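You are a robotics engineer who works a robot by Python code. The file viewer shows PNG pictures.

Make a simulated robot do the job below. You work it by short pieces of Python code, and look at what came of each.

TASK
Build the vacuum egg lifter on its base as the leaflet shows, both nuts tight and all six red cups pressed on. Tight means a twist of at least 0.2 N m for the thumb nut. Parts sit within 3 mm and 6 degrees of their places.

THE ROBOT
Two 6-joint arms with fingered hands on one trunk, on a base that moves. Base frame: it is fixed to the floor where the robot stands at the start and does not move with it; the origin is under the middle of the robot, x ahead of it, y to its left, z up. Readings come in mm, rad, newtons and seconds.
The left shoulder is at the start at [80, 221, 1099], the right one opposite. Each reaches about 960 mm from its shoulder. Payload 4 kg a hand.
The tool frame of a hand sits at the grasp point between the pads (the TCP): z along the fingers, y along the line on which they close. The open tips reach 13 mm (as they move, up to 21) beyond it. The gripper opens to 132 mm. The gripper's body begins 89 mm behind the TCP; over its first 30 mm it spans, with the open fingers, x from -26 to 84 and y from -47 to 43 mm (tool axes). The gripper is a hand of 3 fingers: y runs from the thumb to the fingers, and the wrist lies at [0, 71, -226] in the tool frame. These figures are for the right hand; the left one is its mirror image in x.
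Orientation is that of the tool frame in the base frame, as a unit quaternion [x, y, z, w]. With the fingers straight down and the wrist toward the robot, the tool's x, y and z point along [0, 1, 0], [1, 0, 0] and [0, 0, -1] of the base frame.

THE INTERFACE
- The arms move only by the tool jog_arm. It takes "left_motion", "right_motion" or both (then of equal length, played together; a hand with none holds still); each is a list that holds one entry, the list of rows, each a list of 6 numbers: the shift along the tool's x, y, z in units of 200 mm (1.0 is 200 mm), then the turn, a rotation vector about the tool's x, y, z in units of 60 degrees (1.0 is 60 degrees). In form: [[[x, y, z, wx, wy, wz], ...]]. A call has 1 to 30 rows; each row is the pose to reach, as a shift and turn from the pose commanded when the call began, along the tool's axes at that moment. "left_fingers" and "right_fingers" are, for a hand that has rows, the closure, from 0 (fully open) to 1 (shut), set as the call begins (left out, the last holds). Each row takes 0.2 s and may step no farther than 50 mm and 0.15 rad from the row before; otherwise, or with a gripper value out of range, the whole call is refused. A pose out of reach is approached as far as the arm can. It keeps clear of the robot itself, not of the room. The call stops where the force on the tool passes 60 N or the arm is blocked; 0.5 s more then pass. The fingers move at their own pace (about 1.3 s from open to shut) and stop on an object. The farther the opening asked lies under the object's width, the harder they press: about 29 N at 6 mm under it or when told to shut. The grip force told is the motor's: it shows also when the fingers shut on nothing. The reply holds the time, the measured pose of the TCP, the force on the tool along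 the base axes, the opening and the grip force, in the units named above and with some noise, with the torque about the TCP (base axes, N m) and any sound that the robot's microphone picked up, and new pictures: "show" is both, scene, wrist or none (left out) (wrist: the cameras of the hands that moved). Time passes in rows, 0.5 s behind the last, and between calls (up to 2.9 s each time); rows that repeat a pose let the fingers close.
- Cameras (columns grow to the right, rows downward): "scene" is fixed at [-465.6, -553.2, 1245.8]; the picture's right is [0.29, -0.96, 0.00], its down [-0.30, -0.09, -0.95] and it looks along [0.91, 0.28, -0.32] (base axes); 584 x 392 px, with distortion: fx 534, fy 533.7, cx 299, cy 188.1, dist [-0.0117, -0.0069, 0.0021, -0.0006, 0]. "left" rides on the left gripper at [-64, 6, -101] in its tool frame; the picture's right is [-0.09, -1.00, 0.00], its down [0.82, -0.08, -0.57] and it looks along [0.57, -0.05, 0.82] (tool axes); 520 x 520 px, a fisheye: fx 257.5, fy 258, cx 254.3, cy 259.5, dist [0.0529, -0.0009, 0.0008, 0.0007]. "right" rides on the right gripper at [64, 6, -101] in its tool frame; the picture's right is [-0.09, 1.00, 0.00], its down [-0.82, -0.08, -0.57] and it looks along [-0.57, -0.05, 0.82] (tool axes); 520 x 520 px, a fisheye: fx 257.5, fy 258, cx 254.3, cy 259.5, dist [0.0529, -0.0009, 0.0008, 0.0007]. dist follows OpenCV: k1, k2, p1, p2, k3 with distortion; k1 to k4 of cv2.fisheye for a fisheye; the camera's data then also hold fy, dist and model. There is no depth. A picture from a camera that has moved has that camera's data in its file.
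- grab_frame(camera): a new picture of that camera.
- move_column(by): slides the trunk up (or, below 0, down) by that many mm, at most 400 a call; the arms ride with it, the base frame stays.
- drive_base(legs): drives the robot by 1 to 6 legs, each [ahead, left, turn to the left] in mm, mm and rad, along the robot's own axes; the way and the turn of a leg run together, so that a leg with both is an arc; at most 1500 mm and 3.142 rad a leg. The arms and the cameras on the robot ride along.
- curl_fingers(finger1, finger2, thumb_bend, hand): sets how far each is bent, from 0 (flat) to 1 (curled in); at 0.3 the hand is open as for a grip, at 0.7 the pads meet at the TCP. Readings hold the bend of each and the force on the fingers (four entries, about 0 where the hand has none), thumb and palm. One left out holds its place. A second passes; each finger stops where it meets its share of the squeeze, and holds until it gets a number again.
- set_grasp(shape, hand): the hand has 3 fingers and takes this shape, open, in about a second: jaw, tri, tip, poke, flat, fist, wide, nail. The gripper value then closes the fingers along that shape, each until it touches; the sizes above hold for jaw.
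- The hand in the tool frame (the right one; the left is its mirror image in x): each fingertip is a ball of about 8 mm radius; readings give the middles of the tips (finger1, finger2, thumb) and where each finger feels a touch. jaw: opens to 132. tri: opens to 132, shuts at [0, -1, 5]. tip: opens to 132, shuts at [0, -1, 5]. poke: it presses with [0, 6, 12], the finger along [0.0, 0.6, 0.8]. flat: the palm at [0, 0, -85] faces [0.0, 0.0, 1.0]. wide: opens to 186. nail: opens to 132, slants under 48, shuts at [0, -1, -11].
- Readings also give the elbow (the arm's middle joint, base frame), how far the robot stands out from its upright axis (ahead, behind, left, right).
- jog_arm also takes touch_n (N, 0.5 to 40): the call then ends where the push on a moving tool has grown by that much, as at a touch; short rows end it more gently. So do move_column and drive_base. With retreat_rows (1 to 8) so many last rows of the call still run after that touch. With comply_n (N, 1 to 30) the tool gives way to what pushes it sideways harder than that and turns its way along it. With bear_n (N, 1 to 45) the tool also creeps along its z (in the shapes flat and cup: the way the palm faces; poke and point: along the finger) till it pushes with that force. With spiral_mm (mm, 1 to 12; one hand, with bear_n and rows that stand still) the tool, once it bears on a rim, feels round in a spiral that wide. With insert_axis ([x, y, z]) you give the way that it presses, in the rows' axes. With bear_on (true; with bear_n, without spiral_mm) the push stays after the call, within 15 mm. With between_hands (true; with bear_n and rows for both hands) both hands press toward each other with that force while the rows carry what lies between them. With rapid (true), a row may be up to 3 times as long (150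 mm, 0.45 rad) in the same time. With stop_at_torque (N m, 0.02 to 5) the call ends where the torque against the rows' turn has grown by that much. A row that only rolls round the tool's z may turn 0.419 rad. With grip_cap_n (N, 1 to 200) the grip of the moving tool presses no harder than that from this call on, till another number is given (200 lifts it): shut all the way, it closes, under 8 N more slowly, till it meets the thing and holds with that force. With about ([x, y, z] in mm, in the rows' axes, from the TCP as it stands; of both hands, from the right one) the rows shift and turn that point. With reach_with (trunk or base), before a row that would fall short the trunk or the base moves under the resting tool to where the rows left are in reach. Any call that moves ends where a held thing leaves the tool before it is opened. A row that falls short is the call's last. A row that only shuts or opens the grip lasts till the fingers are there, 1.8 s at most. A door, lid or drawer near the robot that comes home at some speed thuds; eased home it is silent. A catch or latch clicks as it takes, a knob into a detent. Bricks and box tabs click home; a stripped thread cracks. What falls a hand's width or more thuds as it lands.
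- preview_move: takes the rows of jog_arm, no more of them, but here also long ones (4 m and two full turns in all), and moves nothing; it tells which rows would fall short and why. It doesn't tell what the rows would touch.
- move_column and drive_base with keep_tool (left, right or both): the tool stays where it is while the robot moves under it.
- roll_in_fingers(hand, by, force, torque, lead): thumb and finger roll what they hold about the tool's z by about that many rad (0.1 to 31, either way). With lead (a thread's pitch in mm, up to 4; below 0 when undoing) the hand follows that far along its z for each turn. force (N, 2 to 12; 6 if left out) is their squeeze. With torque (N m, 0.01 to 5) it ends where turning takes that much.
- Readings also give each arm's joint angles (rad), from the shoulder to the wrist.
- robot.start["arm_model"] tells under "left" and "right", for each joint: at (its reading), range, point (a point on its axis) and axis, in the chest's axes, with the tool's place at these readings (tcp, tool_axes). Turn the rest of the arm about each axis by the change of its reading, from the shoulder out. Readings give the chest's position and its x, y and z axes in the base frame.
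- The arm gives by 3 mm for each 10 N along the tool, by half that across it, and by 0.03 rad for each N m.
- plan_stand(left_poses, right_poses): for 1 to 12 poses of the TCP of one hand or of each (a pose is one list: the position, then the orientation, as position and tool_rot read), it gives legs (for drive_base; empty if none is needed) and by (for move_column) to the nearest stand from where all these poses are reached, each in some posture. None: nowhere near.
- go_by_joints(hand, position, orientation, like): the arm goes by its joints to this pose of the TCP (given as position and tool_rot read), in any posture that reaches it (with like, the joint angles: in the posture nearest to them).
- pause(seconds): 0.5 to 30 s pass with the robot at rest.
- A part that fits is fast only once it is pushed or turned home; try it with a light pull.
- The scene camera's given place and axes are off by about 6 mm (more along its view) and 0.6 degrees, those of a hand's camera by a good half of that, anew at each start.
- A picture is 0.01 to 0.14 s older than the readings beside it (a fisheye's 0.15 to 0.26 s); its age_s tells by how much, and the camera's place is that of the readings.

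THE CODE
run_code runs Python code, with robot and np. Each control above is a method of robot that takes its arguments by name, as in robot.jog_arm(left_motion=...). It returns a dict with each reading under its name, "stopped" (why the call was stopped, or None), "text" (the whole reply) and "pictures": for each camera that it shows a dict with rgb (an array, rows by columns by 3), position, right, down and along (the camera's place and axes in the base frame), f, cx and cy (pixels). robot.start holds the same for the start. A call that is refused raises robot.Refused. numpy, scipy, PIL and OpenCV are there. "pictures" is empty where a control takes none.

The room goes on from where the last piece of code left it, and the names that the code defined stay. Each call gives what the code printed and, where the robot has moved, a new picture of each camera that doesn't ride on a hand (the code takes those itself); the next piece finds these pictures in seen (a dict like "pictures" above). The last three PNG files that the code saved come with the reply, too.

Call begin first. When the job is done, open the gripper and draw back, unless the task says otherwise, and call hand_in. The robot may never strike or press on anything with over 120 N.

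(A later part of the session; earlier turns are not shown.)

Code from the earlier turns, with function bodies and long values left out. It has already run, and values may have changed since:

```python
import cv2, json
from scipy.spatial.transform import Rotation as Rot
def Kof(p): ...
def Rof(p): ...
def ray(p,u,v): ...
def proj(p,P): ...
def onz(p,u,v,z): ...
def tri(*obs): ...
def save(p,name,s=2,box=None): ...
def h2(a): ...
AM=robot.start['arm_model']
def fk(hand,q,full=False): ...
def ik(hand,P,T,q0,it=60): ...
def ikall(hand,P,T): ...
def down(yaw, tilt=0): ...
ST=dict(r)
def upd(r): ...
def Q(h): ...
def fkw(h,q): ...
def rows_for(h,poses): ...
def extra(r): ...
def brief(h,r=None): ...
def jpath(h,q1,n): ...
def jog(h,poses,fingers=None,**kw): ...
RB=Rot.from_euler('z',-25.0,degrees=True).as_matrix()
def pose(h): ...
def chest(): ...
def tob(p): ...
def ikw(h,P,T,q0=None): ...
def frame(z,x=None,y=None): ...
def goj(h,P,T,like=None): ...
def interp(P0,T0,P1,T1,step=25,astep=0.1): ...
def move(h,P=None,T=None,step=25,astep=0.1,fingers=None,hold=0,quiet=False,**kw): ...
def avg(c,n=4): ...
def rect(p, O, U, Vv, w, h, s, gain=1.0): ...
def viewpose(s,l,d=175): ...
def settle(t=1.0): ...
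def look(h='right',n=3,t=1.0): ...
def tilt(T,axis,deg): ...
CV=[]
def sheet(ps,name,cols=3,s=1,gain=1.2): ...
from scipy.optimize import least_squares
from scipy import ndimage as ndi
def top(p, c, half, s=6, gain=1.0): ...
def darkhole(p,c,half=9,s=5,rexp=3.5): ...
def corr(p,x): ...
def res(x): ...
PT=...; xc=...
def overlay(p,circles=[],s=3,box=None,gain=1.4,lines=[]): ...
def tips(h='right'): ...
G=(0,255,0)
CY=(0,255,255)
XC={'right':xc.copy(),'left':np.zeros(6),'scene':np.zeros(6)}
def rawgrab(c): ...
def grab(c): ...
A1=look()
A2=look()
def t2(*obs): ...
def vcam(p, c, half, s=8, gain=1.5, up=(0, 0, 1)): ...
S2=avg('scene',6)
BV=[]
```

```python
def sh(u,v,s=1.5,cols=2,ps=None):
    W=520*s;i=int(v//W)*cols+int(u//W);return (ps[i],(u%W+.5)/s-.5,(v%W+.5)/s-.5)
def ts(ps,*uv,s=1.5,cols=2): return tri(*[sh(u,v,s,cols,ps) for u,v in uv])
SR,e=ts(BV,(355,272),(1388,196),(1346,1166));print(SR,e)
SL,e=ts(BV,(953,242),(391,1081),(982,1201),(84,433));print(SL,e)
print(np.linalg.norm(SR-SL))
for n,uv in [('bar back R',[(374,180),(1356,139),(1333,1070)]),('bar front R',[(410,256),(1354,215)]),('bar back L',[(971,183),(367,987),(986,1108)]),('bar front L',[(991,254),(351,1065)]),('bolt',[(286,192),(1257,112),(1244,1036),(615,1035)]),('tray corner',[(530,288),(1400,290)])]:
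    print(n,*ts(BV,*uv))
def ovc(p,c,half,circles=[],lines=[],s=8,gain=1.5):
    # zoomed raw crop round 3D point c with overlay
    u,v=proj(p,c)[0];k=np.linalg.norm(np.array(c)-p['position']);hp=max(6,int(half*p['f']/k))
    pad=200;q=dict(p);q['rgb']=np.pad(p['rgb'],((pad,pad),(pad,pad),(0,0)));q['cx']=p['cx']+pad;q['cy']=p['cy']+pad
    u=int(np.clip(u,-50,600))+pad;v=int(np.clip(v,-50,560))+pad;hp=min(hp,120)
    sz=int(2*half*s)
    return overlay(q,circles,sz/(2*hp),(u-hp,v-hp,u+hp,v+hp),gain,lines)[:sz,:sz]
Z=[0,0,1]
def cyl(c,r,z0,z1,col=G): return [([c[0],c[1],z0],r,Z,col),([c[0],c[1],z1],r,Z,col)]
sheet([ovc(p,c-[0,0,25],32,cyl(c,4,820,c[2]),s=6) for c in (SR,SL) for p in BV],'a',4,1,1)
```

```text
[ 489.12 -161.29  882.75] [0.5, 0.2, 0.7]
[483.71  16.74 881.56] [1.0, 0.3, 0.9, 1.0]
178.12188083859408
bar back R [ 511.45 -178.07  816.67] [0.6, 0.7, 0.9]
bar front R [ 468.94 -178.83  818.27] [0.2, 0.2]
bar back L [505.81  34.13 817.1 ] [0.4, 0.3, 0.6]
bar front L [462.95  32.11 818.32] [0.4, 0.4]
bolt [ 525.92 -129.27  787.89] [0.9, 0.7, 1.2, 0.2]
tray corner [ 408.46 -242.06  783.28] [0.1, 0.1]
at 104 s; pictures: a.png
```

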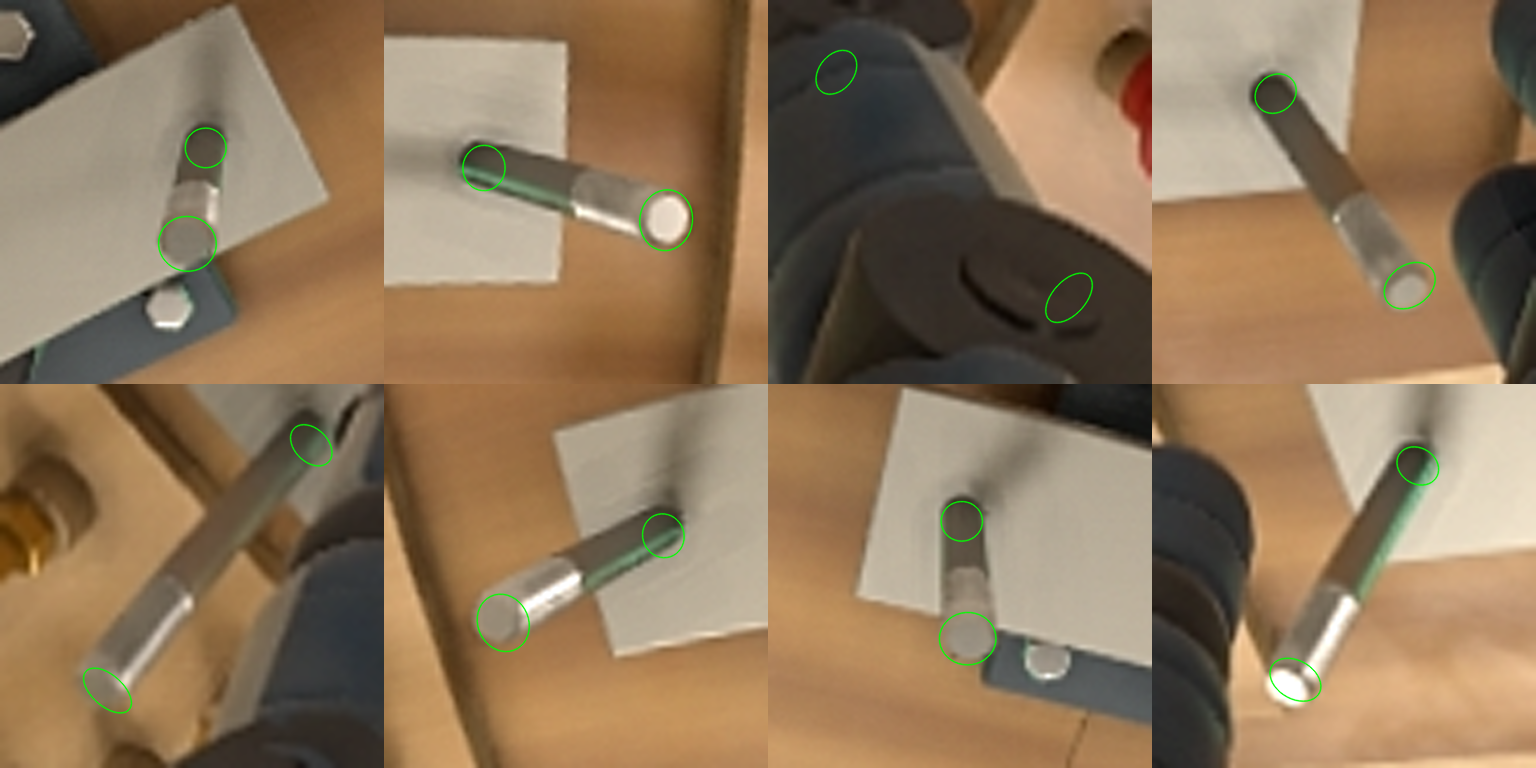

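```python
def fing(h,f,n=3,**kw):
    a={h+'_motion':[[[0,0,0,0,0,0]]*n],h+'_fingers':float(f)};a.update(kw);return upd(robot.jog_arm(**a))
def grid(im,s,x0,y0,dx,dy,stp=10):
    im=im.copy();H,W=im.shape[:2]
    for k in range(-100,100):
        i=int(round((k*stp-x0)/dx*s));j=int(round((k*stp-y0)/dy*s))
        if 0<=i<W: im[:,i]=im[:,i]*0.6+np.array([0,100,0]);cv2.putText(im,str(k*stp),(i+2,12),0,0.4,(255,255,0),1)
        if 0<=j<H: im[j]=im[j]*0.6+np.array([0,100,0]);cv2.putText(im,str(k*stp),(2,j-2),0,0.4,(255,255,0),1)
    return im
def side(p,x=0,y0=-70,z0=-70,w=140,h=100,s=5,gain=1.6):
    P,T=p['pose'];return grid(rect(p,P+T@[x,y0,z0],T[:,1],T[:,2],w,h,s,gain),s,y0,z0,1,1)
move('right',[300,-150,960],down(270),quiet=True)
ims=[]
for shp,f in (('jaw',0.6),('jaw',0.88),('jaw',1.0),('nail',0.88)):
    if ST['right_shape']!=shp: upd(robot.set_grasp(shape=shp,hand='right'))
    fing('right',f);p=look();print(shp,f,ST['right_width'],ST['right_fingertips'],ST['right_gripper_force'],ST['right_finger forces'])
    im=side(p,12);im[:,:350]=side(p,0)[:,:350];ims.append(im)
sheet(ims,'a',2,1,1)
```

```text
jaw 0.6 52.8 [[11.9, 33.4, 4.5], [-11.8, 33.6, 5.0], [-0.2, -35.3, 3.6]] 0.1 [0.1, 0.0, 0.1, 0.0, 0.0, 0.0]
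jaw 0.88 15.9 [[12.2, 15.0, 6.2], [-12.0, 15.9, 5.0], [-0.2, -17.5, 4.0]] 0.0 [0.1, 0.0, 0.0, 0.0, 0.0, 0.0]
jaw 1.0 0.0 [[12.0, -0.2, 3.0], [-12.3, 0.0, 3.6], [-0.1, 0.3, 0.1]] 28.8 [0.1, 0.0, 0.1, 0.0, 0.1, 0.0]
nail 0.88 15.8 [[12.4, 16.5, -10.9], [-11.9, 15.6, -10.4], [0.4, -17.4, -11.7]] 0.1 [0.0, 0.0, 0.1, 0.0, 0.0, 0.0]
at 120 s; pictures: scene, a.png
```

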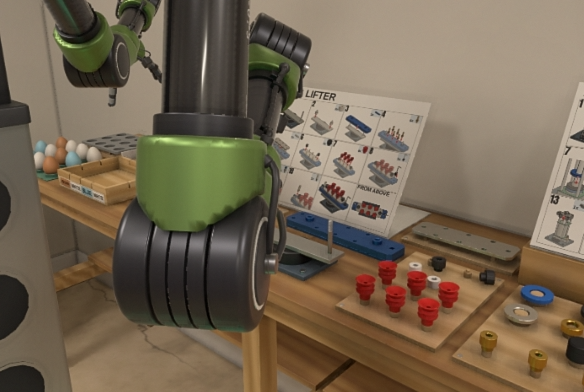

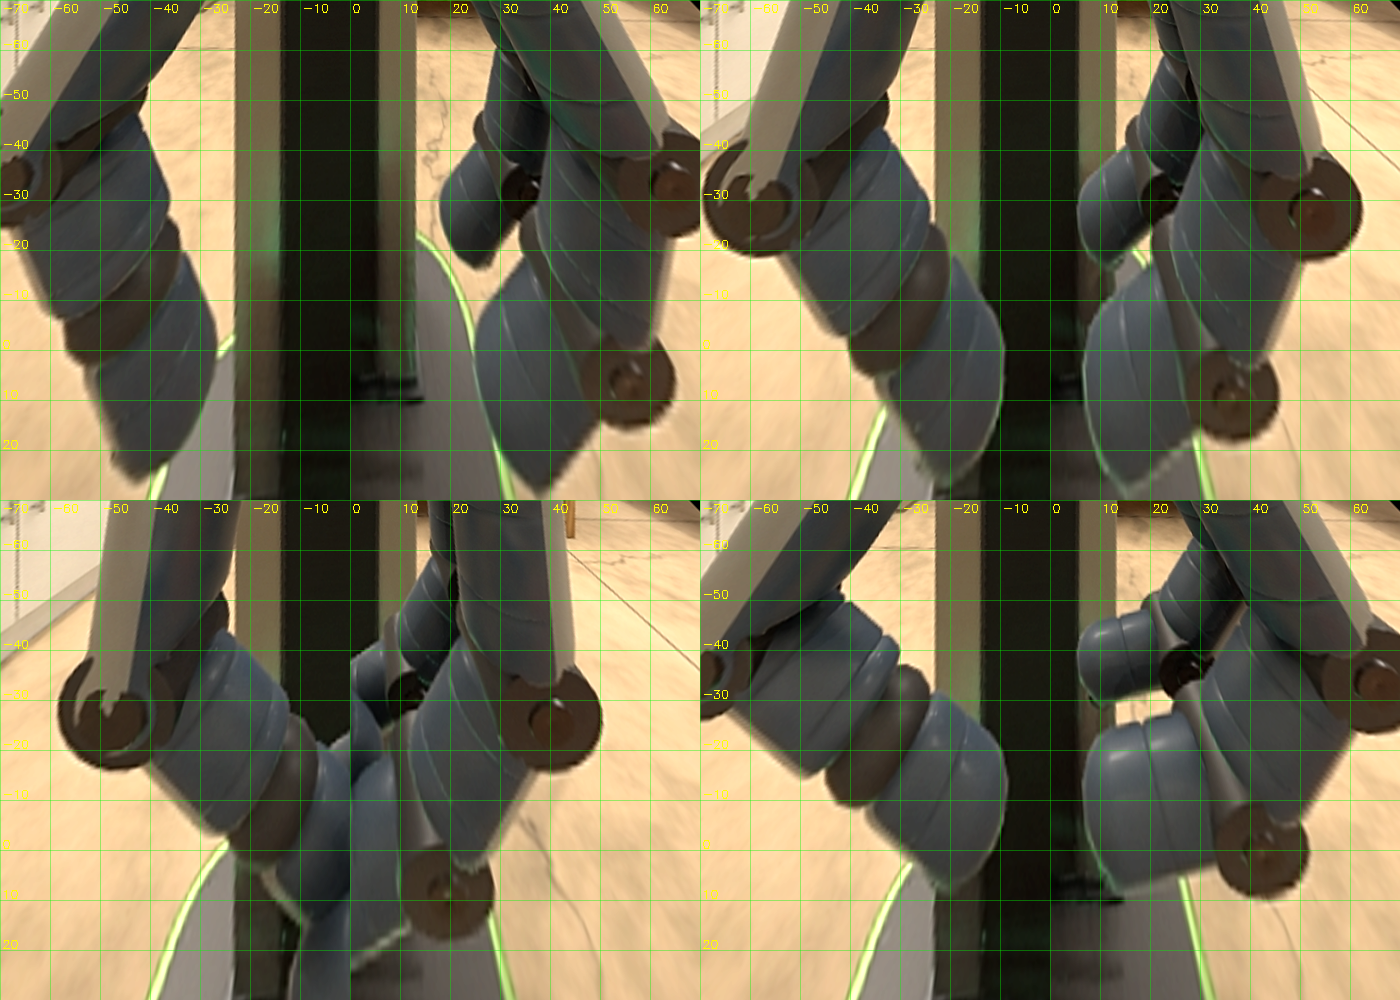

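```python
upd(robot.set_grasp(shape='jaw',hand='right'))
Tt=tilt(down(300),[0,1,0],-25);print(ikw('right',[420,-500,1000],Tt,Q('right')))
move('right',[420,-300,1000],tilt(down(270),[0,1,0],-25),quiet=True)
move('right',[420,-500,1000],Tt)
ims=[]
for shp,f in (('jaw',0.55),('jaw',0.78),('jaw',0.95),('nail',0.88)):
    if ST['right_shape']!=shp: upd(robot.set_grasp(shape=shp,hand='right'))
    fing('right',f);settle();p=avg('scene',5);p['pose']=pose('right')
    ims.append(side(p,0,-90,-130,180,170,4,1.6))
sheet(ims,'a',2,1,1)
```

```text
(array([ 0.89, -0.  ,  0.  ,  2.33,  0.86, -2.01,  0.73]), np.float64(0.7710271198649808))
right P [ 420.34 -349.61 1000.2 ] z [ 0.42 -0.   -0.91] y [ 0.11 -0.99  0.05] F [0.0, 0.0, 0.3] w 132.0 q [ 0.41 -0.34  0.    2.5   0.85 -2.01  1.32] ['right hand out of reach, approached as far as the arm can: row 3 (row 3: joint 5 at its end (1 is at the shoulder); short by 25.0 mm and 0.07 rad)', "right joints allow a turn about the tool's z of: [0.175, 0.0]"]
at 137 s; pictures: scene, a.png
```

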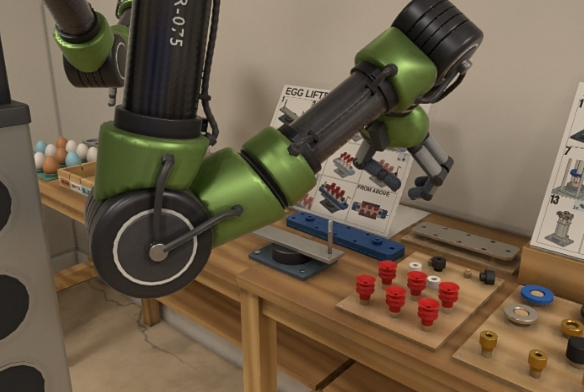

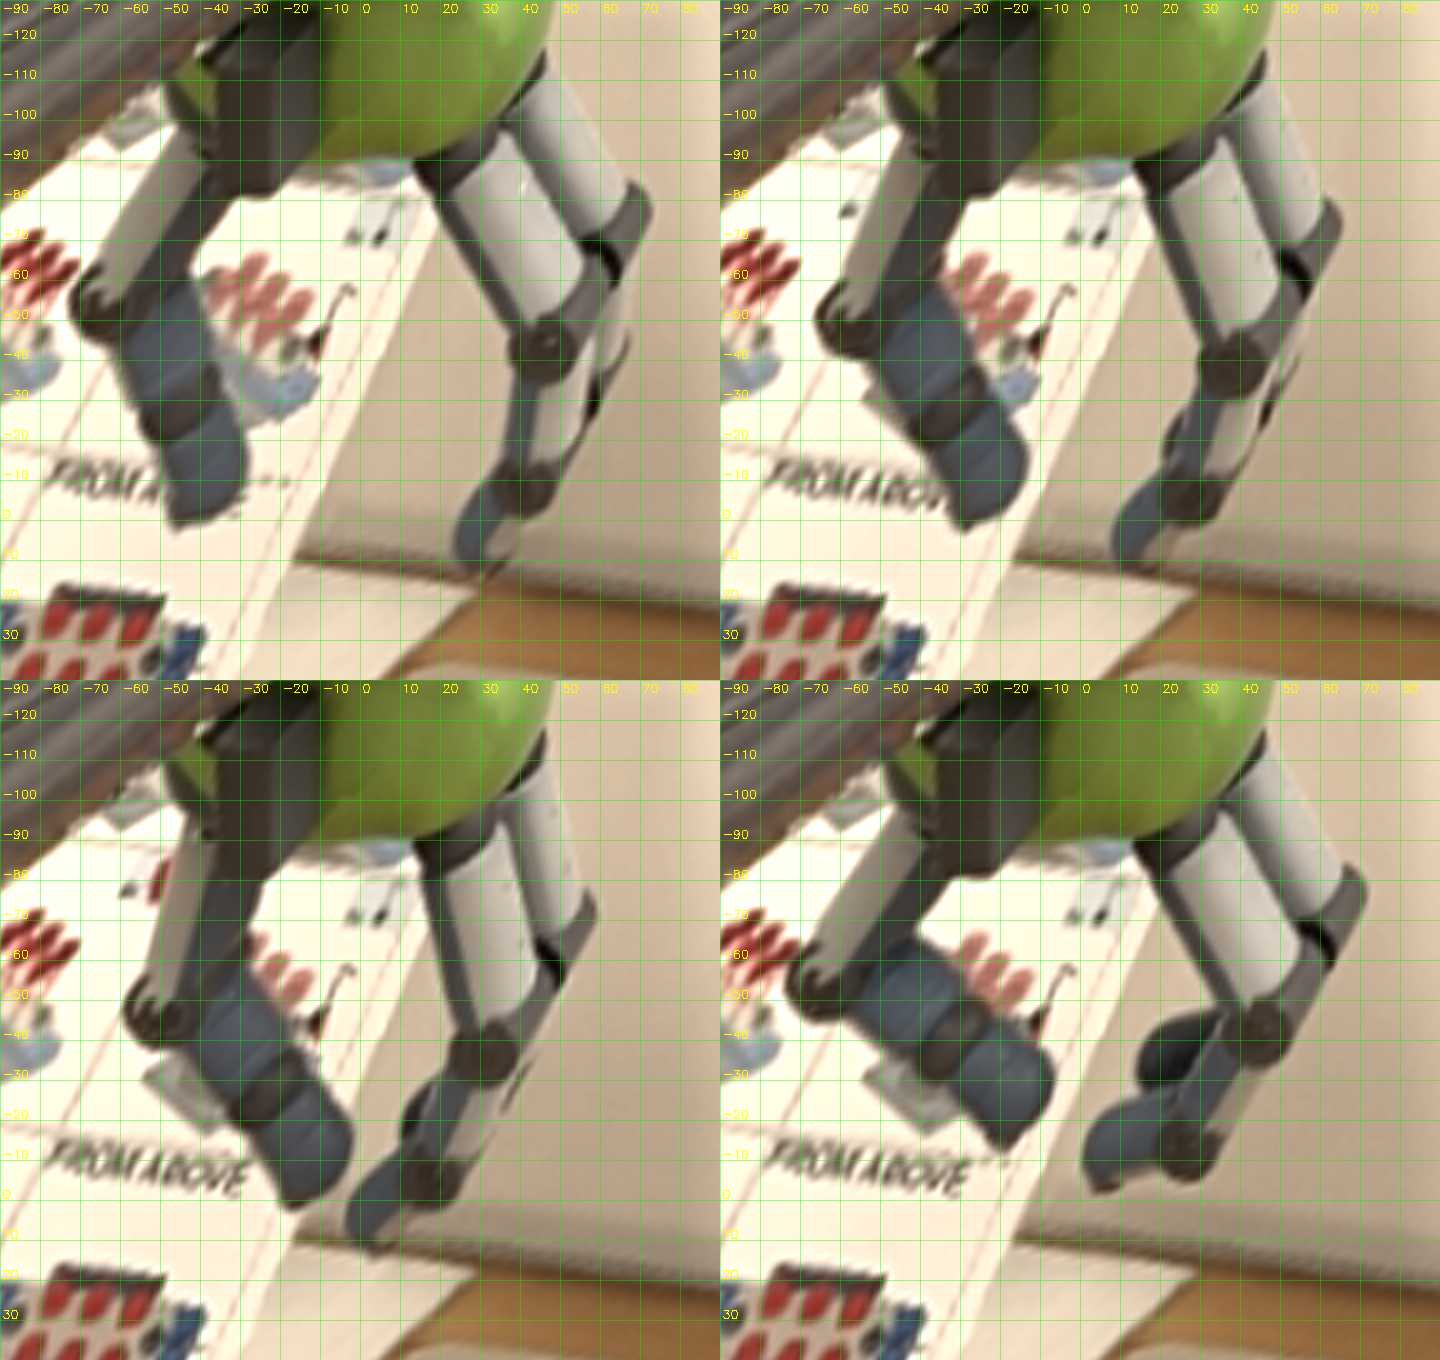

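```python
def reach(h,ps,margin=0.0):
    q=Q(h);P0,T0=pose(h);Pm,Tm=fkw(h,q);rg=np.array(AM[h]['range'])
    for i,(P,T) in enumerate(ps):
        q2,e=ikw(h,P-(P0-Pm),T@T0.T@Tm,q)
        if e>3e-3 or abs(q2-q).max()>0.9: return False,i,q2
        q=q2
    return True,len(ps),q
def move(h,P=None,T=None,step=25,astep=0.1,fingers=None,hold=0,quiet=False,check=True,**kw):
    P0,T0=pose(h)
    P=P0 if P is None else np.array(P,float);T=T0 if T is None else T
    ps=interp(P0,T0,P,T,step,astep)
    if check:
        ok,i,q=reach(h,ps)
        if not ok: raise Exception('out of reach at row %d of %d q=%s'%(i,len(ps),q))
    ps+= [ps[-1]]*hold
    for i in range(0,len(ps),30):
        r=jog(h,ps[i:i+30],fingers,**kw)
        if r['stopped']: break
    if not quiet or r['stopped']: brief(h,r)
    return r
def extra(r):
    keys=('clock','left_','right_','trunk travel','robot x','stands out','chest','stops so far','right joints allow','left joints allow')
    return [l for l in r['text'].split('\n') if not l.startswith(keys)]
def brief(h,r=None):
    P,T=pose(h)
    print(h[0],'P',P,'yaw %.1f'%(np.degrees(np.arctan2(T[1,1],T[0,1]))%360),'z',np.round(T[:,2],3).tolist(),'F',RB.T@np.array(ST[h+'_wrist_force']),'w',ST[h+'_width'],'g',ST[h+'_gripper_force'],extra(r) if r else '')
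def goto(h,P,T,tol=0.3,quiet=False,**kw):
    r=move(h,P,T,quiet=True,**kw)
    if r['stopped']: raise Exception('stopped '+str(r['stopped']))
    for k in range(3):
        settle(1.0);P1,T1=pose(h)
        if np.linalg.norm(P1-P)<tol and Rot.from_matrix(T1.T@T).magnitude()<0.005: break
        if k<2: move(h,P,T,quiet=True,check=False)
    if not quiet: brief(h)
def rel(h,d,step=10,**kw):
    P,T=pose(h);return move(h,P+np.array(d,float),T,step=step,**kw)
lum=lambda c:c.sum(-1)/3
red=lambda c:c[...,0]-1.6*c[...,1]
blu=lambda c:c[...,2]
def sample(p,X):
    uv=proj(p,X.reshape(-1,3)).astype(np.float32).reshape(X.shape[:-1]+(2,))
    return cv2.remap(p['rgb'].astype(np.float32),uv[...,0],uv[...,1],cv2.INTER_CUBIC)
def circfit(p,c,r,sign=0,feat=lum,d=2.5,n=(0,0,1),arc=None,fixr=False,it=3):
    # sign: +1 feature grows outward, -1 falls outward. arc=(centre deg rel. to direction away from camera, half width)
    c=np.array(c,float);n=np.array(n,float);n/=np.linalg.norm(n)
    u=c-p['position'];u-=n*(u@n);u/=np.linalg.norm(u);v=np.cross(n,u);r0=r
    th=np.linspace(-np.pi,np.pi,60,endpoint=False) if arc is None else np.radians(np.linspace(arc[0]-arc[1],arc[0]+arc[1],50))
    for k in range(it):
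        rr=r+np.linspace(-d,d,41);D=np.cos(th)[:,None]*u+np.sin(th)[:,None]*v
        f=feat(sample(p,c+D[:,None,:]*rr[None,:,None]));g=ndi.gaussian_filter1d(f,2,axis=1,order=1,mode='nearest')
        g=g*sign if sign else abs(g);j=g.argmax(1);w=g.max(1);w=np.clip(w/np.percentile(w,70),0,1)*((j>0)&(j<40))
        pts=np.c_[np.cos(th),np.sin(th)]*rr[j][:,None]
        fn=lambda x:np.r_[w*(np.linalg.norm(pts-x[:2],axis=1)-x[2]),(x[2]-r0)*(100 if fixr else 0.01)]
        s=least_squares(fn,[0,0,r],loss='cauchy',f_scale=0.3)
        c=c+s.x[0]*u+s.x[1]*v;r=s.x[2];d=max(1.2,d*0.7)
    return c,round(float(r),2),round(float(np.median(abs(s.fun[:-1]))),2)
upd(robot.set_grasp(shape='jaw',hand='right'))
move('right',[520,-300,940],down(235),quiet=True)
goto('right',[572,-290,875],down(235),fingers=0.5)
A3=look(t=0.5)
for c in ([573.2,-287.9,811.8],[566.9,-326.7,800.6]):
    for p in (A1,A2,A3): print(circfit(p,c,4.3,+1),circfit(p,c,10,-1,blu,arc=(0,90)))
save(overlay(A3,cyl([573.2,-287.9],10,799.8,811.8)+cyl([566.9,-326.7],10,788.6,800.6),3,(100,60,420,330)),'a',1)
```

```text
r P [ 572.37 -289.97  875.7 ] yaw 235.3 z [0.005, -0.006, -1.0] F [-0.16  0.59  0.  ] w 65.0 g 0.1 
(array([ 573.21, -287.07,  811.8 ]), 4.42, 0.12) (array([ 572.95, -286.6 ,  811.8 ]), 10.43, 0.1)
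(array([ 572.38, -287.71,  811.8 ]), 4.52, 0.15) (array([ 572.58, -287.56,  811.8 ]), 10.78, 0.1)
(array([ 571.87, -286.46,  811.8 ]), 4.49, 0.06) (array([ 571.78, -286.37,  811.8 ]), 10.78, 0.1)
(array([ 567.07, -326.21,  800.6 ]), 4.55, 0.11) (array([ 567.03, -325.97,  800.6 ]), 10.82, 0.06)
(array([ 567.16, -326.94,  800.6 ]), 4.49, 0.12) (array([ 567.39, -326.82,  800.6 ]), 10.78, 0.1)
(array([ 565.67, -325.8 ,  800.6 ]), 4.49, 0.09) (array([ 565.69, -325.84,  800.6 ]), 10.9, 0.06)
at 146 s; pictures: scene, a.png
```

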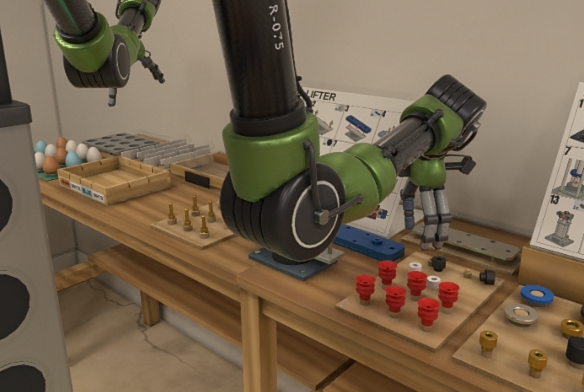

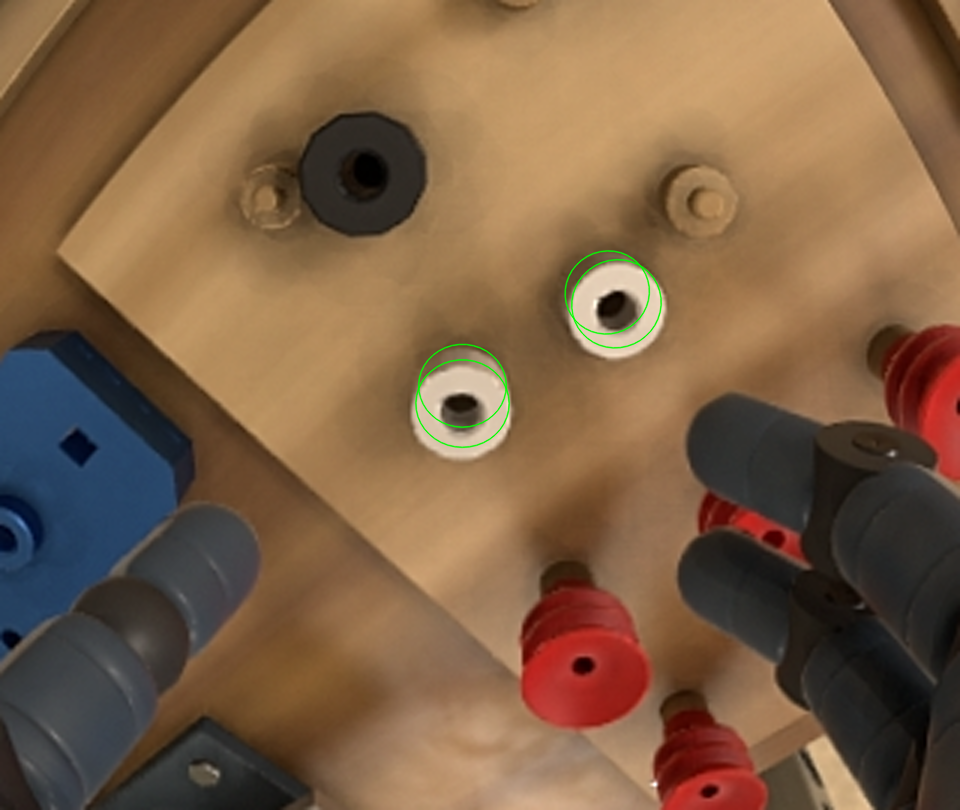

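```python
def uncorr(p,x):
    p=dict(p);R=Rof(p)@Rot.from_rotvec(x[3:6]/1000).as_matrix().T
    p['position']=p['position']-R@x[:3];p['right'],p['down'],p['along']=R.T;return p
VW=CV+[uncorr(p,xc) for p in [A1,A2,A3]+BV]
FE=[(c,'hole') for c in PT]+[(np.array([572.5,-287,811.8]),'sp'),(np.array([566.7,-326.3,800.6]),'sp')]
FE+=[(np.array(c),'cup') for c in ([507.8,-271.2,823],[509.2,-326.1,823],[510.4,-380.9,823],[442.7,-273,823],[444.1,-327.5,823],[445.6,-382.5,823])]
def occluded(p,uv):
    u,v=uv
    if np.hypot(u-254,v-259)>290 or min(u,v)<10 or max(u,v)>509 or v>440: return True
    return False
def detect(p,c,kind):
    if occluded(p,proj(p,c)[0]): return None
    d=c-p['position']
    if -d[2]/np.linalg.norm(d)<0.55 or np.linalg.norm(d)>380: return None
    if kind=='hole':
        x=darkhole(p,c,rexp=4.2)
        if x is None: return None
        X=x[0]
    elif kind=='sp':
        if sample(p,(c+[[[7,0,0],[-7,0,0],[0,7,0],[0,-7,0]]])).min()<110: return None
        X,r,e=circfit(p,c,4.5,+1,d=2.5)
        if abs(r-4.5)>.4 or e>.25: return None
    else:
        s=sample(p,(c+[[[6,0,2],[-6,0,2],[0,6,2],[0,-6,2]]]))
        if red(s).min()<30: return None
        x=darkhole(p,c,half=6,rexp=2.5)
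        if x is None: return None
        X=x[0]
    return X if np.linalg.norm(X-c)<3.5 else None
OB=[]
for vi,p in enumerate(VW):
    pc=corr(p,xc)
    for k,(c,kind) in enumerate(FE):
        X=detect(pc,c,kind)
        if X is not None: OB.append((vi,k,proj(pc,X)[0]))
print(len(OB),np.bincount([o[0] for o in OB]),np.bincount([o[1] for o in OB]))
X0=np.array([c for c,k in FE])
def corr(p,x):
    p=dict(p);R=Rof(p);p['position']=p['position']+R@x[:3];R=R@Rot.from_rotvec(x[3:6]/1000).as_matrix()
    p['right'],p['down'],p['along']=R.T
    if len(x)>6:
        p['f']=p['f']+x[6];p['fy']=p['fy']+x[7];p['cx']=p['cx']+x[8];p['cy']=p['cy']+x[9];p['dist']=np.array(p['dist'])+[x[10]/1000,0,0,0]
    return p
def ba(nc,perview=0):
    idx=[np.array([i for i,o in enumerate(OB) if o[0]==v]) for v in range(len(VW))]
    kk=np.array([o[1] for o in OB]);uv=np.array([o[2] for o in OB]);nv=len(VW)*3 if perview else 0
    def res(x):
        X=x[nc+nv:].reshape(-1,3);out=np.zeros_like(uv)
        for v,p in enumerate(VW):
            if len(idx[v])==0: continue
            pc=corr(p,x[:nc])
            if perview: pc['position']=pc['position']+x[nc+3*v:nc+3*v+3]
            out[idx[v]]=proj(pc,X[kk[idx[v]]])-uv[idx[v]]
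        return np.r_[out.ravel(),x[:nc]*0.01,x[nc:nc+nv]*0.15/max(perview,1e-9),(X-X0).ravel()*0.002]
    s=least_squares(res,np.r_[xc,np.zeros(nc-6+nv),X0.ravel()],loss='soft_l1',f_scale=0.3)
    f=s.fun[:2*len(OB)].reshape(-1,2);print('cal',s.x[:nc],'rms',np.sqrt((f**2).mean()))
    print(np.array([f[i].mean(0) for i in idx if len(i)]).T)
    if perview: print(s.x[nc:nc+nv].reshape(-1,3).T)
    return s.x[:nc],s.x[nc+nv:].reshape(-1,3)
a6=ba(6);a11=ba(11);a6p=ba(6,0.6);a11p=ba(11,0.6)
print(np.c_[a6[1],a11[1],a6p[1]])
```

```text
155 [10 15 10 12 20  9 16 21 12 11  3  5 11] [ 6  7  7  8 12 11 10 12 10  7  3  7  2  4  2  2  2  5  5  8  6  4  6  5  4]
cal [-2.43  0.68  7.41 -1.12  5.08 -1.48] rms 0.5914060605645206
[[ 0.16  0.16 -1.02  0.03  0.3  -0.09  0.29 -0.29 -0.43 -0.76  0.74  0.73  0.72]
 [-0.06  0.52 -0.31 -0.51  0.01 -0.11 -0.08  0.34 -1.2   1.26  0.11  0.56  0.09]]
cal [-3.92 -1.48  7.06  1.42 -4.31 -5.79 -0.16  1.85 -3.62 -1.96 -2.89] rms 0.520506052137878
[[ 0.21  0.06 -1.02 -0.24  0.15 -0.02  0.33 -0.2  -0.31 -0.4   0.86  0.76  0.88]
 [-0.28  0.53 -0.22 -0.49  0.12  0.03  0.1   0.08 -0.5   0.93 -0.06  0.54  0.01]]
cal [-2.44  0.91  7.38 -2.9   5.63 -0.48] rms 0.0962596888701635
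[[ 0.01  0.01 -0.    0.   -0.01  0.    0.01 -0.    0.03 -0.01  0.    0.   -0.01]
 [ 0.    0.   -0.01 -0.   -0.    0.   -0.01  0.01  0.01  0.    0.01  0.    0.  ]]
[[ 0.16 -0.54 -0.3   0.93 -0.03  0.29  0.05 -0.42  0.93 -0.67 -0.11  0.02 -0.07]
 [-0.15  0.26  1.05 -0.09 -0.15 -0.14 -0.47  0.78 -0.43  1.48  0.05 -0.95 -0.65]
 [ 0.29  0.11 -1.38  0.12 -0.51  0.08  0.64 -0.05 -0.16  0.17  0.45  0.23 -0.39]]
cal [-2.44  0.72  6.95 -2.93  5.18 -0.8   0.59  0.71 -0.12  0.04 -1.32] rms 0.09328332151308696
[[ 0.01  0.01  0.    0.   -0.01 -0.    0.01 -0.    0.02 -0.01  0.    0.01 -0.  ]
 [ 0.    0.   -0.01 -0.01 -0.   -0.   -0.01  0.01  0.02  0.01  0.01  0.01  0.  ]]
[[ 0.21 -0.46 -0.26  0.86 -0.03  0.3   0.08 -0.42  0.94 -0.7  -0.15 -0.05 -0.1 ]
 [-0.19  0.32  0.99 -0.11 -0.15 -0.13 -0.46  0.74 -0.35  1.5   0.07 -1.   -0.69]
 [ 0.36  0.11 -1.24  0.26 -0.45 -0.02  0.64 -0.05 -0.23  0.04  0.44  0.24 -0.41]]
[[ 644.36   43.1   796.35  643.76   43.41  797.33  643.97   43.02  795.91]
 [ 614.43   43.38  795.93  614.07   43.5   797.17  614.01   43.22  795.98]
 [ 650.85  -30.08  796.4   650.55  -29.42  796.87  650.42  -30.1   796.06]
 [ 607.08  -29.03  794.38  607.04  -28.42  795.    606.45  -29.69  795.97]
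 [ 650.62  -79.92  795.85  650.51  -79.15  796.27  650.05  -80.16  796.27]
 [ 606.65  -79.6   795.73  606.74  -78.91  795.93  606.05  -79.8   796.25]
 [ 650.18 -129.98  796.15  650.3  -129.27  796.37  649.71 -130.18  796.3 ]
 [ 606.3  -129.68  795.83  606.65 -129.08  795.86  605.77 -129.82  796.29]
 [ 627.7  -202.95  795.58  628.16 -202.42  795.88  627.14 -203.13  796.49]
 [ 744.67 -203.96  804.66  744.78 -203.    804.95  744.41 -203.88  804.28]
 [ 768.94 -241.29  803.86  768.15 -240.75  804.03  767.76 -241.27  804.04]
 [ 723.8  -242.52  804.54  724.06 -241.6   804.68  723.54 -242.36  804.12]
 [ 770.58 -291.21  803.91  770.5  -290.42  803.19  768.85 -291.08  804.28]
 [ 725.23 -292.02  803.34  725.34 -291.26  804.02  724.99 -292.27  803.64]
 [ 771.91 -341.44  804.    771.76 -340.81  803.4   770.24 -341.1   804.24]
 [ 727.69 -342.63  803.77  727.81 -342.03  803.46  726.25 -342.26  804.02]
 [ 750.49 -380.03  804.25  750.41 -379.51  803.92  748.98 -379.56  804.4 ]
 [ 572.41 -286.23  810.42  573.44 -286.01  810.39  571.64 -285.95  809.93]
 [ 566.53 -326.08  800.6   567.55 -325.82  800.78  565.64 -325.91  799.95]
 [ 507.08 -270.57  823.48  508.28 -270.68  823.43  506.3  -270.27  823.77]
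 [ 508.57 -325.86  823.55  509.79 -325.8   823.43  507.58 -325.39  823.82]
 [ 509.88 -380.64  824.08  511.4  -380.2   825.01  508.79 -380.39  823.95]
 [ 442.07 -272.17  823.48  443.45 -272.72  823.44  441.27 -271.76  823.81]
 [ 443.62 -327.55  823.59  444.9  -327.85  823.41  442.58 -326.83  824.03]
 [ 445.13 -382.6   824.13  446.38 -383.22  823.95  443.81 -381.94  824.06]]
at 146 s; pictures: none, as the robot has not moved
```

```python
xc=a6p[0].copy();XC['right']=xc;FP=a6p[1].copy()
print(np.array([p['pose'][1].T@(p['position']-p['pose'][0]) for p in VW]).T)
def selfloc(p,FE_=None,FP_=None,rot=False):
    FE_=FE_ or FE;FP_=FP if FP_ is None else FP_
    ob=[]
    for (c,kind),X in zip(FE_,FP_):
        Y=detect(p,X,kind)
        if Y is not None: ob.append((X,proj(p,Y)[0]))
    X=np.array([o[0] for o in ob]);uv=np.array([o[1] for o in ob])
    def f(x):
        q=dict(p);q['position']=p['position']+x;return (proj(q,X)-uv).ravel()
    s=least_squares(f,np.zeros(3),loss='soft_l1',f_scale=0.2);return s.x,len(ob),round(float(np.sqrt((s.fun**2).mean())),2)
def jrow(h,d,n=1,**kw):
    return upd(robot.jog_arm(**{h+'_motion':[[list(np.r_[np.array(d,float)*(i+1)/n/200,0,0,0]) for i in range(n)]]},**kw))
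move('right',[560,-240,900],down(255),fingers=0,quiet=True)
P0=None
for d in ([0,0,0],[2,0,0],[2,0,0],[-2,0,0],[-2,0,0],[0,2,0],[0,-2,0],[0,0,10],[0,0,-10],[0,20,0],[0,-20,0]):
    jrow('right',d,2);Pe=pose('right')[0];p=look(n=2);e,n,rms=selfloc(p);P,T=pose('right')
    if P0 is None: P0,T0=P+e,T;Pf=fkw('right',Q('right'))[0]
    print(d,'end',T0.T@(Pe-P0),'read',T0.T@(P-P0),'true',T0.T@(P+e-P0),'fk',T0.T@(fkw('right',Q('right'))[0]-Pf),n,rms,np.round(Rot.from_matrix(T0.T@T).as_rotvec()*1000,1))
```

```text
[[  63.98   63.4    64.76   61.97   63.25   62.64   64.41   62.93   62.07   63.87   64.38   65.59   64.12]
 [   3.93    5.43    6.4     6.49    4.51    6.33    4.92    6.42    5.38    5.65    4.98    4.23    3.7 ]
 [-100.06  -99.58 -102.   -101.51  -99.93  -98.44 -100.04 -100.63 -100.48 -101.18 -100.84  -98.99 -101.1 ]]
[0, 0, 0] end [-0.6   0.37  0.58] read [-0.6   0.37  0.68] true [0. 0. 0.] fk [0. 0. 0.] 15 0.1 [0. 0. 0.]
[2, 0, 0] end [1.61 0.21 0.07] read [ 1.56 -0.01  0.47] true [ 2.67  1.46 -0.11] fk [ 1.91 -0.72  2.31] 14 0.09 [0. 0. 0.]
[2, 0, 0] end [ 2.81 -0.4   2.57] read [ 2.81 -0.4   2.47] true [ 3.06 -1.05  2.79] fk [ 4.6  -0.19  2.93] 14 0.07 [0. 0. 0.]
[-2, 0, 0] end [ 2.24 -0.45  0.67] read [ 2.34 -0.79  0.17] true [ 3.63 -0.72  0.82] fk [ 2.75 -1.    1.8 ] 14 0.08 [0. 0. 0.]
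[-2, 0, 0] end [ 0.2  -0.56  1.78] read [ 0.11 -0.35  1.98] true [ 0.19 -0.66  3.03] fk [ 0.4  -1.27  2.92] 15 0.26 [0. 0. 0.]
[0, 2, 0] end [0.37 3.22 2.78] read [0.35 3.36 2.88] true [1.3  3.45 1.82] fk [0.48 1.76 3.1 ] 14 0.22 [0. 0. 0.]
[0, -2, 0] end [-0.26  0.61  2.28] read [-0.32  0.53  2.18] true [-1.15 -0.24  2.68] fk [ 0.3  -0.19  2.34] 13 0.15 [0. 0. 0.]
[0, 0, 10] end [-1.08  0.66 11.18] read [-0.83  0.19 10.88] true [-0.41  0.78 11.25] fk [ 0.9  -0.16 12.14] 13 0.1 [0. 0. 0.]
[0, 0, -10] end [-0.87 -0.58  1.68] read [-0.71 -0.71  1.68] true [-1.28  0.58  1.81] fk [ 0.2  -0.76  2.4 ] 14 0.07 [0. 0. 0.]
[0, 20, 0] end [ 0.37 19.26  1.7 ] read [ 0.59 19.21  1.7 ] true [ 0.82 18.03  2.4 ] fk [ 0.63 18.92  2.39] 13 0.11 [ 0.  -0.   2.6]
[0, -20, 0] end [-2.91 -0.05 -0.01] read [-2.36  0.14 -0.61] true [-1.58  0.11 -0.61] fk [-0.77 -0.86  0.74] 14 0.25 [-1.9  0.7  0. ]
at 167 s; pictures: scene
```

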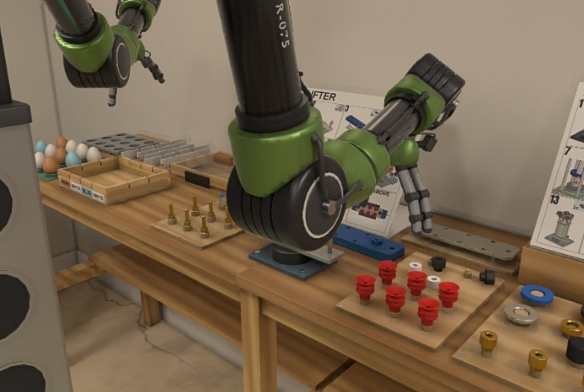

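```python
C0=None;cum=np.zeros(3);rows=[]
for d in ([0,0,0],[0,0,0],[1,0,0],[1,0,0],[1,0,0],[-1,0,0],[-2,0,0],[0,2,0],[0,-2,0],[0,0,10],[0,0,-10],[0,20,0],[0,-20,0]):
    jrow('right',d,2);cum+=d;p=look(n=2);e,n,rms=selfloc(p);P,T=pose('right')
    if C0 is None: C0,T0,P0,G0=p['position']+e,T,P,p['position']
    print(cum,'true-cmd',T0.T@(p['position']+e-C0)-cum,'read-cmd',T0.T@(P-P0)-cum,'given-cmd',T0.T@(p['position']-G0)-cum,n,rms)
```

```text
[0. 0. 0.] true-cmd [0. 0. 0.] read-cmd [0. 0. 0.] given-cmd [0. 0. 0.] 14 0.25
[0. 0. 0.] true-cmd [ 0.16 -0.05 -0.07] read-cmd [0. 0. 0.] given-cmd [0. 0. 0.] 14 0.22
[1. 0. 0.] true-cmd [ 0.6  -0.46  0.65] read-cmd [ 1.3  -1.15  0.89] given-cmd [ 0.49 -1.64  0.39] 13 0.14
[2. 0. 0.] true-cmd [ 0.68 -0.5   1.  ] read-cmd [ 1.98 -0.08  0.89] given-cmd [ 0.4  -0.57  1.89] 15 0.12
[3. 0. 0.] true-cmd [ 0.9  -0.69  1.08] read-cmd [ 1.15 -0.35  1.99] given-cmd [ 0.71 -0.23  1.39] 15 0.11
[2. 0. 0.] true-cmd [ 1.89 -0.72  1.09] read-cmd [ 2.08 -0.29  1.99] given-cmd [ 1.71 -0.23  1.39] 15 0.11
[0. 0. 0.] true-cmd [ 1.   -0.35 -0.08] read-cmd [ 1.28 -0.81  0.49] given-cmd [ 1.67 -0.49 -0.  ] 15 0.1
[0. 2. 0.] true-cmd [1.61 0.92 1.11] read-cmd [ 2.07 -0.48  1.7 ] given-cmd [1.55 0.47 0.49] 14 0.15
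[0. 0. 0.] true-cmd [1.4  0.43 1.01] read-cmd [ 1.83 -0.63  1.69] given-cmd [0.77 0.91 2.7 ] 14 0.24
[ 0.  0. 10.] true-cmd [ 0.57 -0.17  1.26] read-cmd [1.5  1.08 2.1 ] given-cmd [ 0.4  -0.21  0.9 ] 13 0.1
[0. 0. 0.] true-cmd [1.   0.33 1.25] read-cmd [ 1.69 -0.64  2.19] given-cmd [ 0.76  0.29 -0.39] 15 0.23
[ 0. 20.  0.] true-cmd [ 1.39 -1.06  1.34] read-cmd [ 2.22 -1.5   3.25] given-cmd [ 0.63 -1.21  1.86] 12 0.14
[0. 0. 0.] true-cmd [0.7  0.6  1.48] read-cmd [1.26 0.25 2.1 ] given-cmd [1.22 0.55 0.59] 15 0.15
at 189 s; pictures: scene
```

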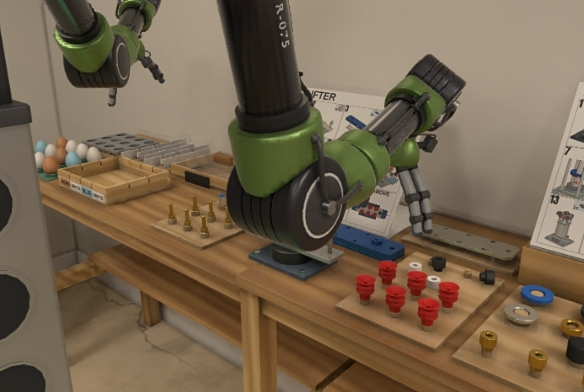

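```python
def meas(h): return RB.T@np.array(ST[h+'_position'],float),RB.T@Rot.from_quat(ST[h+'_tool_rot']).as_matrix()
EST={h:meas(h) for h in('left','right')};FRESH={'left':False,'right':False};NEST={'left':1,'right':1}
MOUNT={'right':np.array([63.7,5.5,-100.6]),'left':np.array([-64,6,-101.])}
def pose(h): return EST[h][0].copy(),EST[h][1].copy()
def reset(h): EST[h]=meas(h);FRESH[h]=True;NEST[h]=0
def jog(h,poses,fingers=None,**kw):
    a={h+'_motion':[rows_for(h,poses)]}
    if fingers is not None: a[h+'_fingers']=float(fingers)
    a.update(kw); r=upd(robot.jog_arm(**a))
    Pm,Tm=meas(h)
    if r['stopped'] or any(k in kw for k in('bear_n','comply_n','spiral_mm')) or np.linalg.norm(Pm-poses[-1][0])>6 or any('out of reach' in l for l in extra(r)): reset(h)
    else: EST[h]=(np.array(poses[-1][0],float),poses[-1][1].copy());FRESH[h]=True
    return r
def blend(h):
    if not FRESH[h]: return
    FRESH[h]=False;Pm,Tm=meas(h);P,T=EST[h]
    if np.linalg.norm(Pm-P)>4: NEST[h]=0
    NEST[h]+=1;w=max(0.25,1/NEST[h])
    EST[h]=(P+w*(Pm-P),T@Rot.from_rotvec(max(w,0.5)*Rot.from_matrix(T.T@Tm).as_rotvec()).as_matrix())
def settle(t=1.0):
    r=upd(robot.pause(seconds=t))
    for h in EST: blend(h)
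    return r
def goj(h,P,T,like=None):
    a=dict(hand=h,position=list(map(float,RB@np.array(P,float))),orientation=list(map(float,Rot.from_matrix(RB@T).as_quat())))
    if like is not None: a['like']=list(map(float,like))
    r=upd(robot.go_by_joints(**a));reset(h);return r
def column(by):
    r=upd(robot.move_column(by=by));reset('left');reset('right');settle();return r
def grab(c):
    p=tob(robot.grab_frame(camera=c)['pictures'][c])
    if c!='scene':
        Pm,Tm=meas(c);Pe=EST[c][0];Pc=p['position']-Tm@MOUNT[c]
        P=(Pm+Pc+Pe*1.3)/3.3 if np.linalg.norm(Pe-Pm)<2.5 else (Pm+Pc)/2
        p['pose']=(P,Tm);p['position']=P+Tm@MOUNT[c]
    return corr(p,XC[c])
def goto(h,P,T,quiet=False,fix=True,**kw):
    P=np.array(P,float);r=move(h,P,T,quiet=True,**kw)
    if r['stopped']: raise Exception('stopped '+str(r['stopped']))
    settle(1.0);P1,T1=pose(h)
    if fix and (np.linalg.norm(P1-P)>0.7 or Rot.from_matrix(T1.T@T).magnitude()>0.005):
        move(h,P,T,quiet=True,check=False);settle(1.0)
    if not quiet: brief(h)
def brief(h,r=None):
    P,T=meas(h)
    print(h[0],'P',P,'yaw %.1f'%(np.degrees(np.arctan2(T[1,1],T[0,1]))%360),'z',np.round(T[:,2],3).tolist(),'F',RB.T@np.array(ST[h+'_wrist_force']),'w',ST[h+'_width'],'g',ST[h+'_gripper_force'],extra(r) if r else '')
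def tips(h='right'):
    P,T=pose(h);return P+np.array(ST[h+'_fingertips'])@T.T
def wid(w): return 1-w/132.
# clear spot on the tray to feel its height
goto('right',[600,-262,830],down(200+15),fingers=wid(20))
p=look(t=0.5);print(tips());save(overlay(p,[([t[0],t[1],788],8,Z,G) for t in tips()],3,(100,60,420,330)),'a',1)
```

```text
r P [ 601.2  -261.64  829.6 ] yaw 215.0 z [-0.001, -0.002, -1.0] F [ 0.43 -0.46  0.5 ] w 21.4 g 0.1 
[[ 592.05 -281.52  825.39]
 [ 579.22 -262.67  825.17]
 [ 615.87 -251.9   825.85]]
at 194 s; pictures: scene, a.png
```

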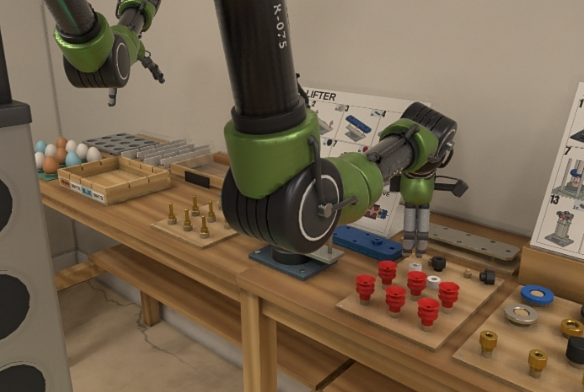

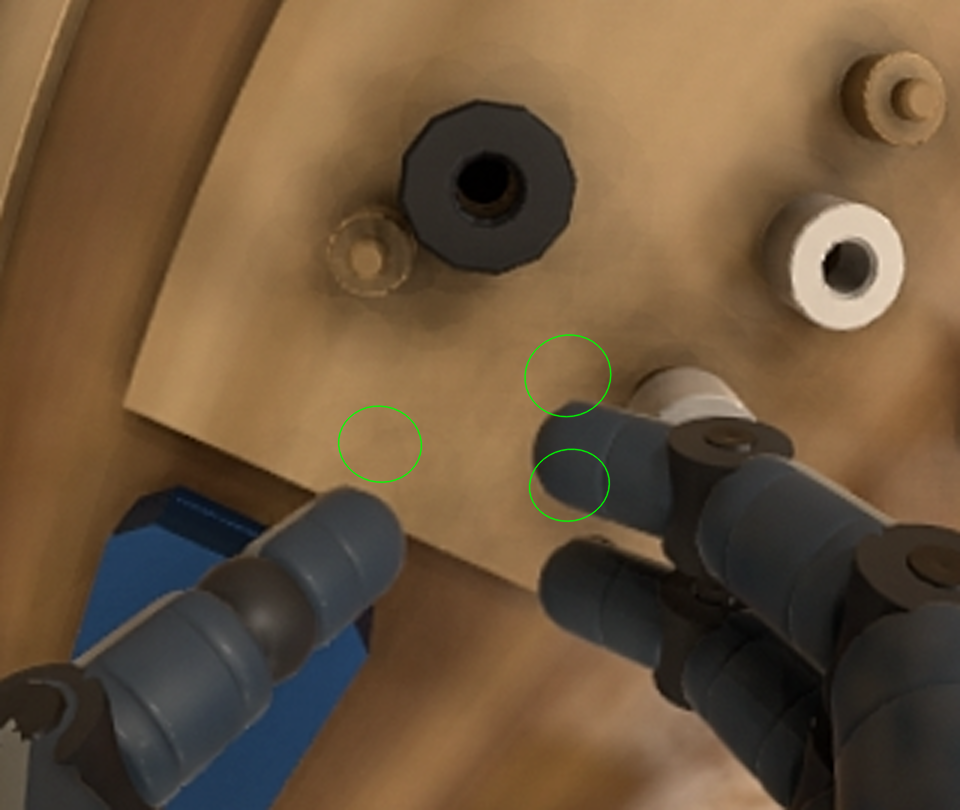

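```python
def touch(h,dist,n=2.0,step=2,dirn=None,**kw):
    P,T=pose(h);d=np.array([0,0,-1.]) if dirn is None else np.array(dirn,float)
    k=int(np.ceil(dist/step));assert k<=30
    r=jog(h,[(P+d*dist*(i+1)/k,T) for i in range(k)],touch_n=n,**kw);brief(h,r);return r
rel('right',[0,0,30],quiet=True)
goto('right',[628,-80,850],down(270),quiet=True)
goto('right',[628,-80,820],down(270))
r=touch('right',20,2,1);print(ST['right_finger forces'],ST['right_fingertips']);print(r['text'][-500:])
rel('right',[0,0,25],quiet=True)
goto('right',[567,-80,830],down(270),quiet=True)
goto('right',[567,-80,805],down(270),quiet=True)
r=touch('right',25,2,1);print(ST['right_finger forces'],ST['right_fingertips'])
rel('right',[0,0,60],quiet=True)
```

```text
r P [628.78 -78.96 819.3 ] yaw 270.0 z [-0.002, -0.002, -1.0] F [-0.77 -0.47  0.3 ] w 21.4 g 0.0 
r P [627.91 -79.92 811.7 ] yaw 270.0 z [-0.002, -0.002, -1.0] F [0.6  0.83 1.3 ] w 20.3 g 0.1 ["stopped in row 10 (right hand): the force on the tool changed by as much as was asked; the commanded pose now lies on the row's line, as far along as the tool got"]
[0.1, 0.0, 0.0, 0.0, 1.4, 0.0] [[11.3, 18.1, 4.5], [-11.5, 17.8, 4.7], [0.7, -18.4, 4.0]]
ht joints allow a turn about the tool's z of: [0.873, -1.396]
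trunk travel left (down, up): [-669.0, 171.0]
robot x, y, heading: [-0.1, -126.1, -0.435]
stands out: [666.0, 290.0, 706.0, 310.0]
chest position: [2.6, -123.6, 1416.1]
chest axes: [[0.9079, -0.4191, -0.0028], [0.4191, 0.9079, -0.0015], [0.0032, 0.0002, 1.0]]
stops so far: 1
stopped in row 10 (right hand): the force on the tool changed by as much as was asked; the commanded pose now lies on the row's line, as far along as the tool got
r P [567.05 -80.27 793.9 ] yaw 269.6 z [0.001, -0.004, -1.0] F [-0.86 -0.29  0.7 ] w 21.5 g 0.2 ["stopped in row 13 (right hand): the force on the tool changed by as much as was asked; the commanded pose now lies on the row's line, as far along as the tool got"]
[0.1, 0.0, 0.0, 0.0, 0.1, 0.1] [[11.3, 18.1, 4.5], [-11.5, 17.8, 4.7], [-0.1, -18.8, 3.7]]
at 215 s; pictures: scene
```

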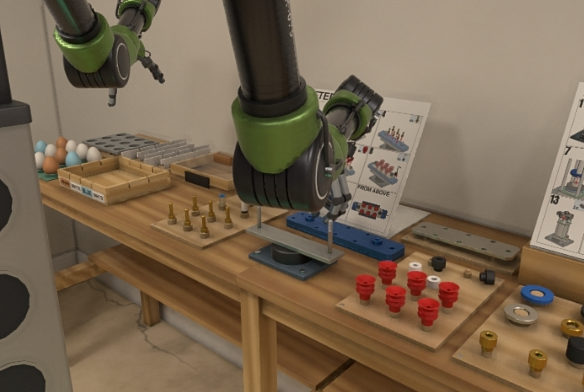

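```python
print(repr(r['stopped']))
T=down(270)
goto('right',[571.6,-284.3,850],T,fingers=wid(27))
p=look(t=0.5)
a=circfit(p,[571.6,-286,810],4.5,+1);b=circfit(p,[571.6,-286,810],10.8,-1,blu,arc=(0,100));print(a,b)
SP=(a[0]+b[0])/2
save(overlay(p,cyl(SP,11,796,810)+[([t[0],t[1],805.5],8,Z,CY) for t in tips()],4,(140,100,380,320)),'a',1)
```

```text
"stopped in row 13 (right hand): the force on the tool changed by as much as was asked; the commanded pose now lies on the row's line, as far along as the tool got"
r P [ 571.71 -283.11  851.6 ] yaw 270.2 z [0.0, -0.002, -1.0] F [-0.55 -0.48 -0.2 ] w 28.9 g 0.0 
(array([ 571.04, -285.21,  810.  ]), 4.48, 0.07) (array([ 570.77, -285.28,  810.  ]), 10.93, 0.09)
at 220 s; pictures: scene, a.png
```

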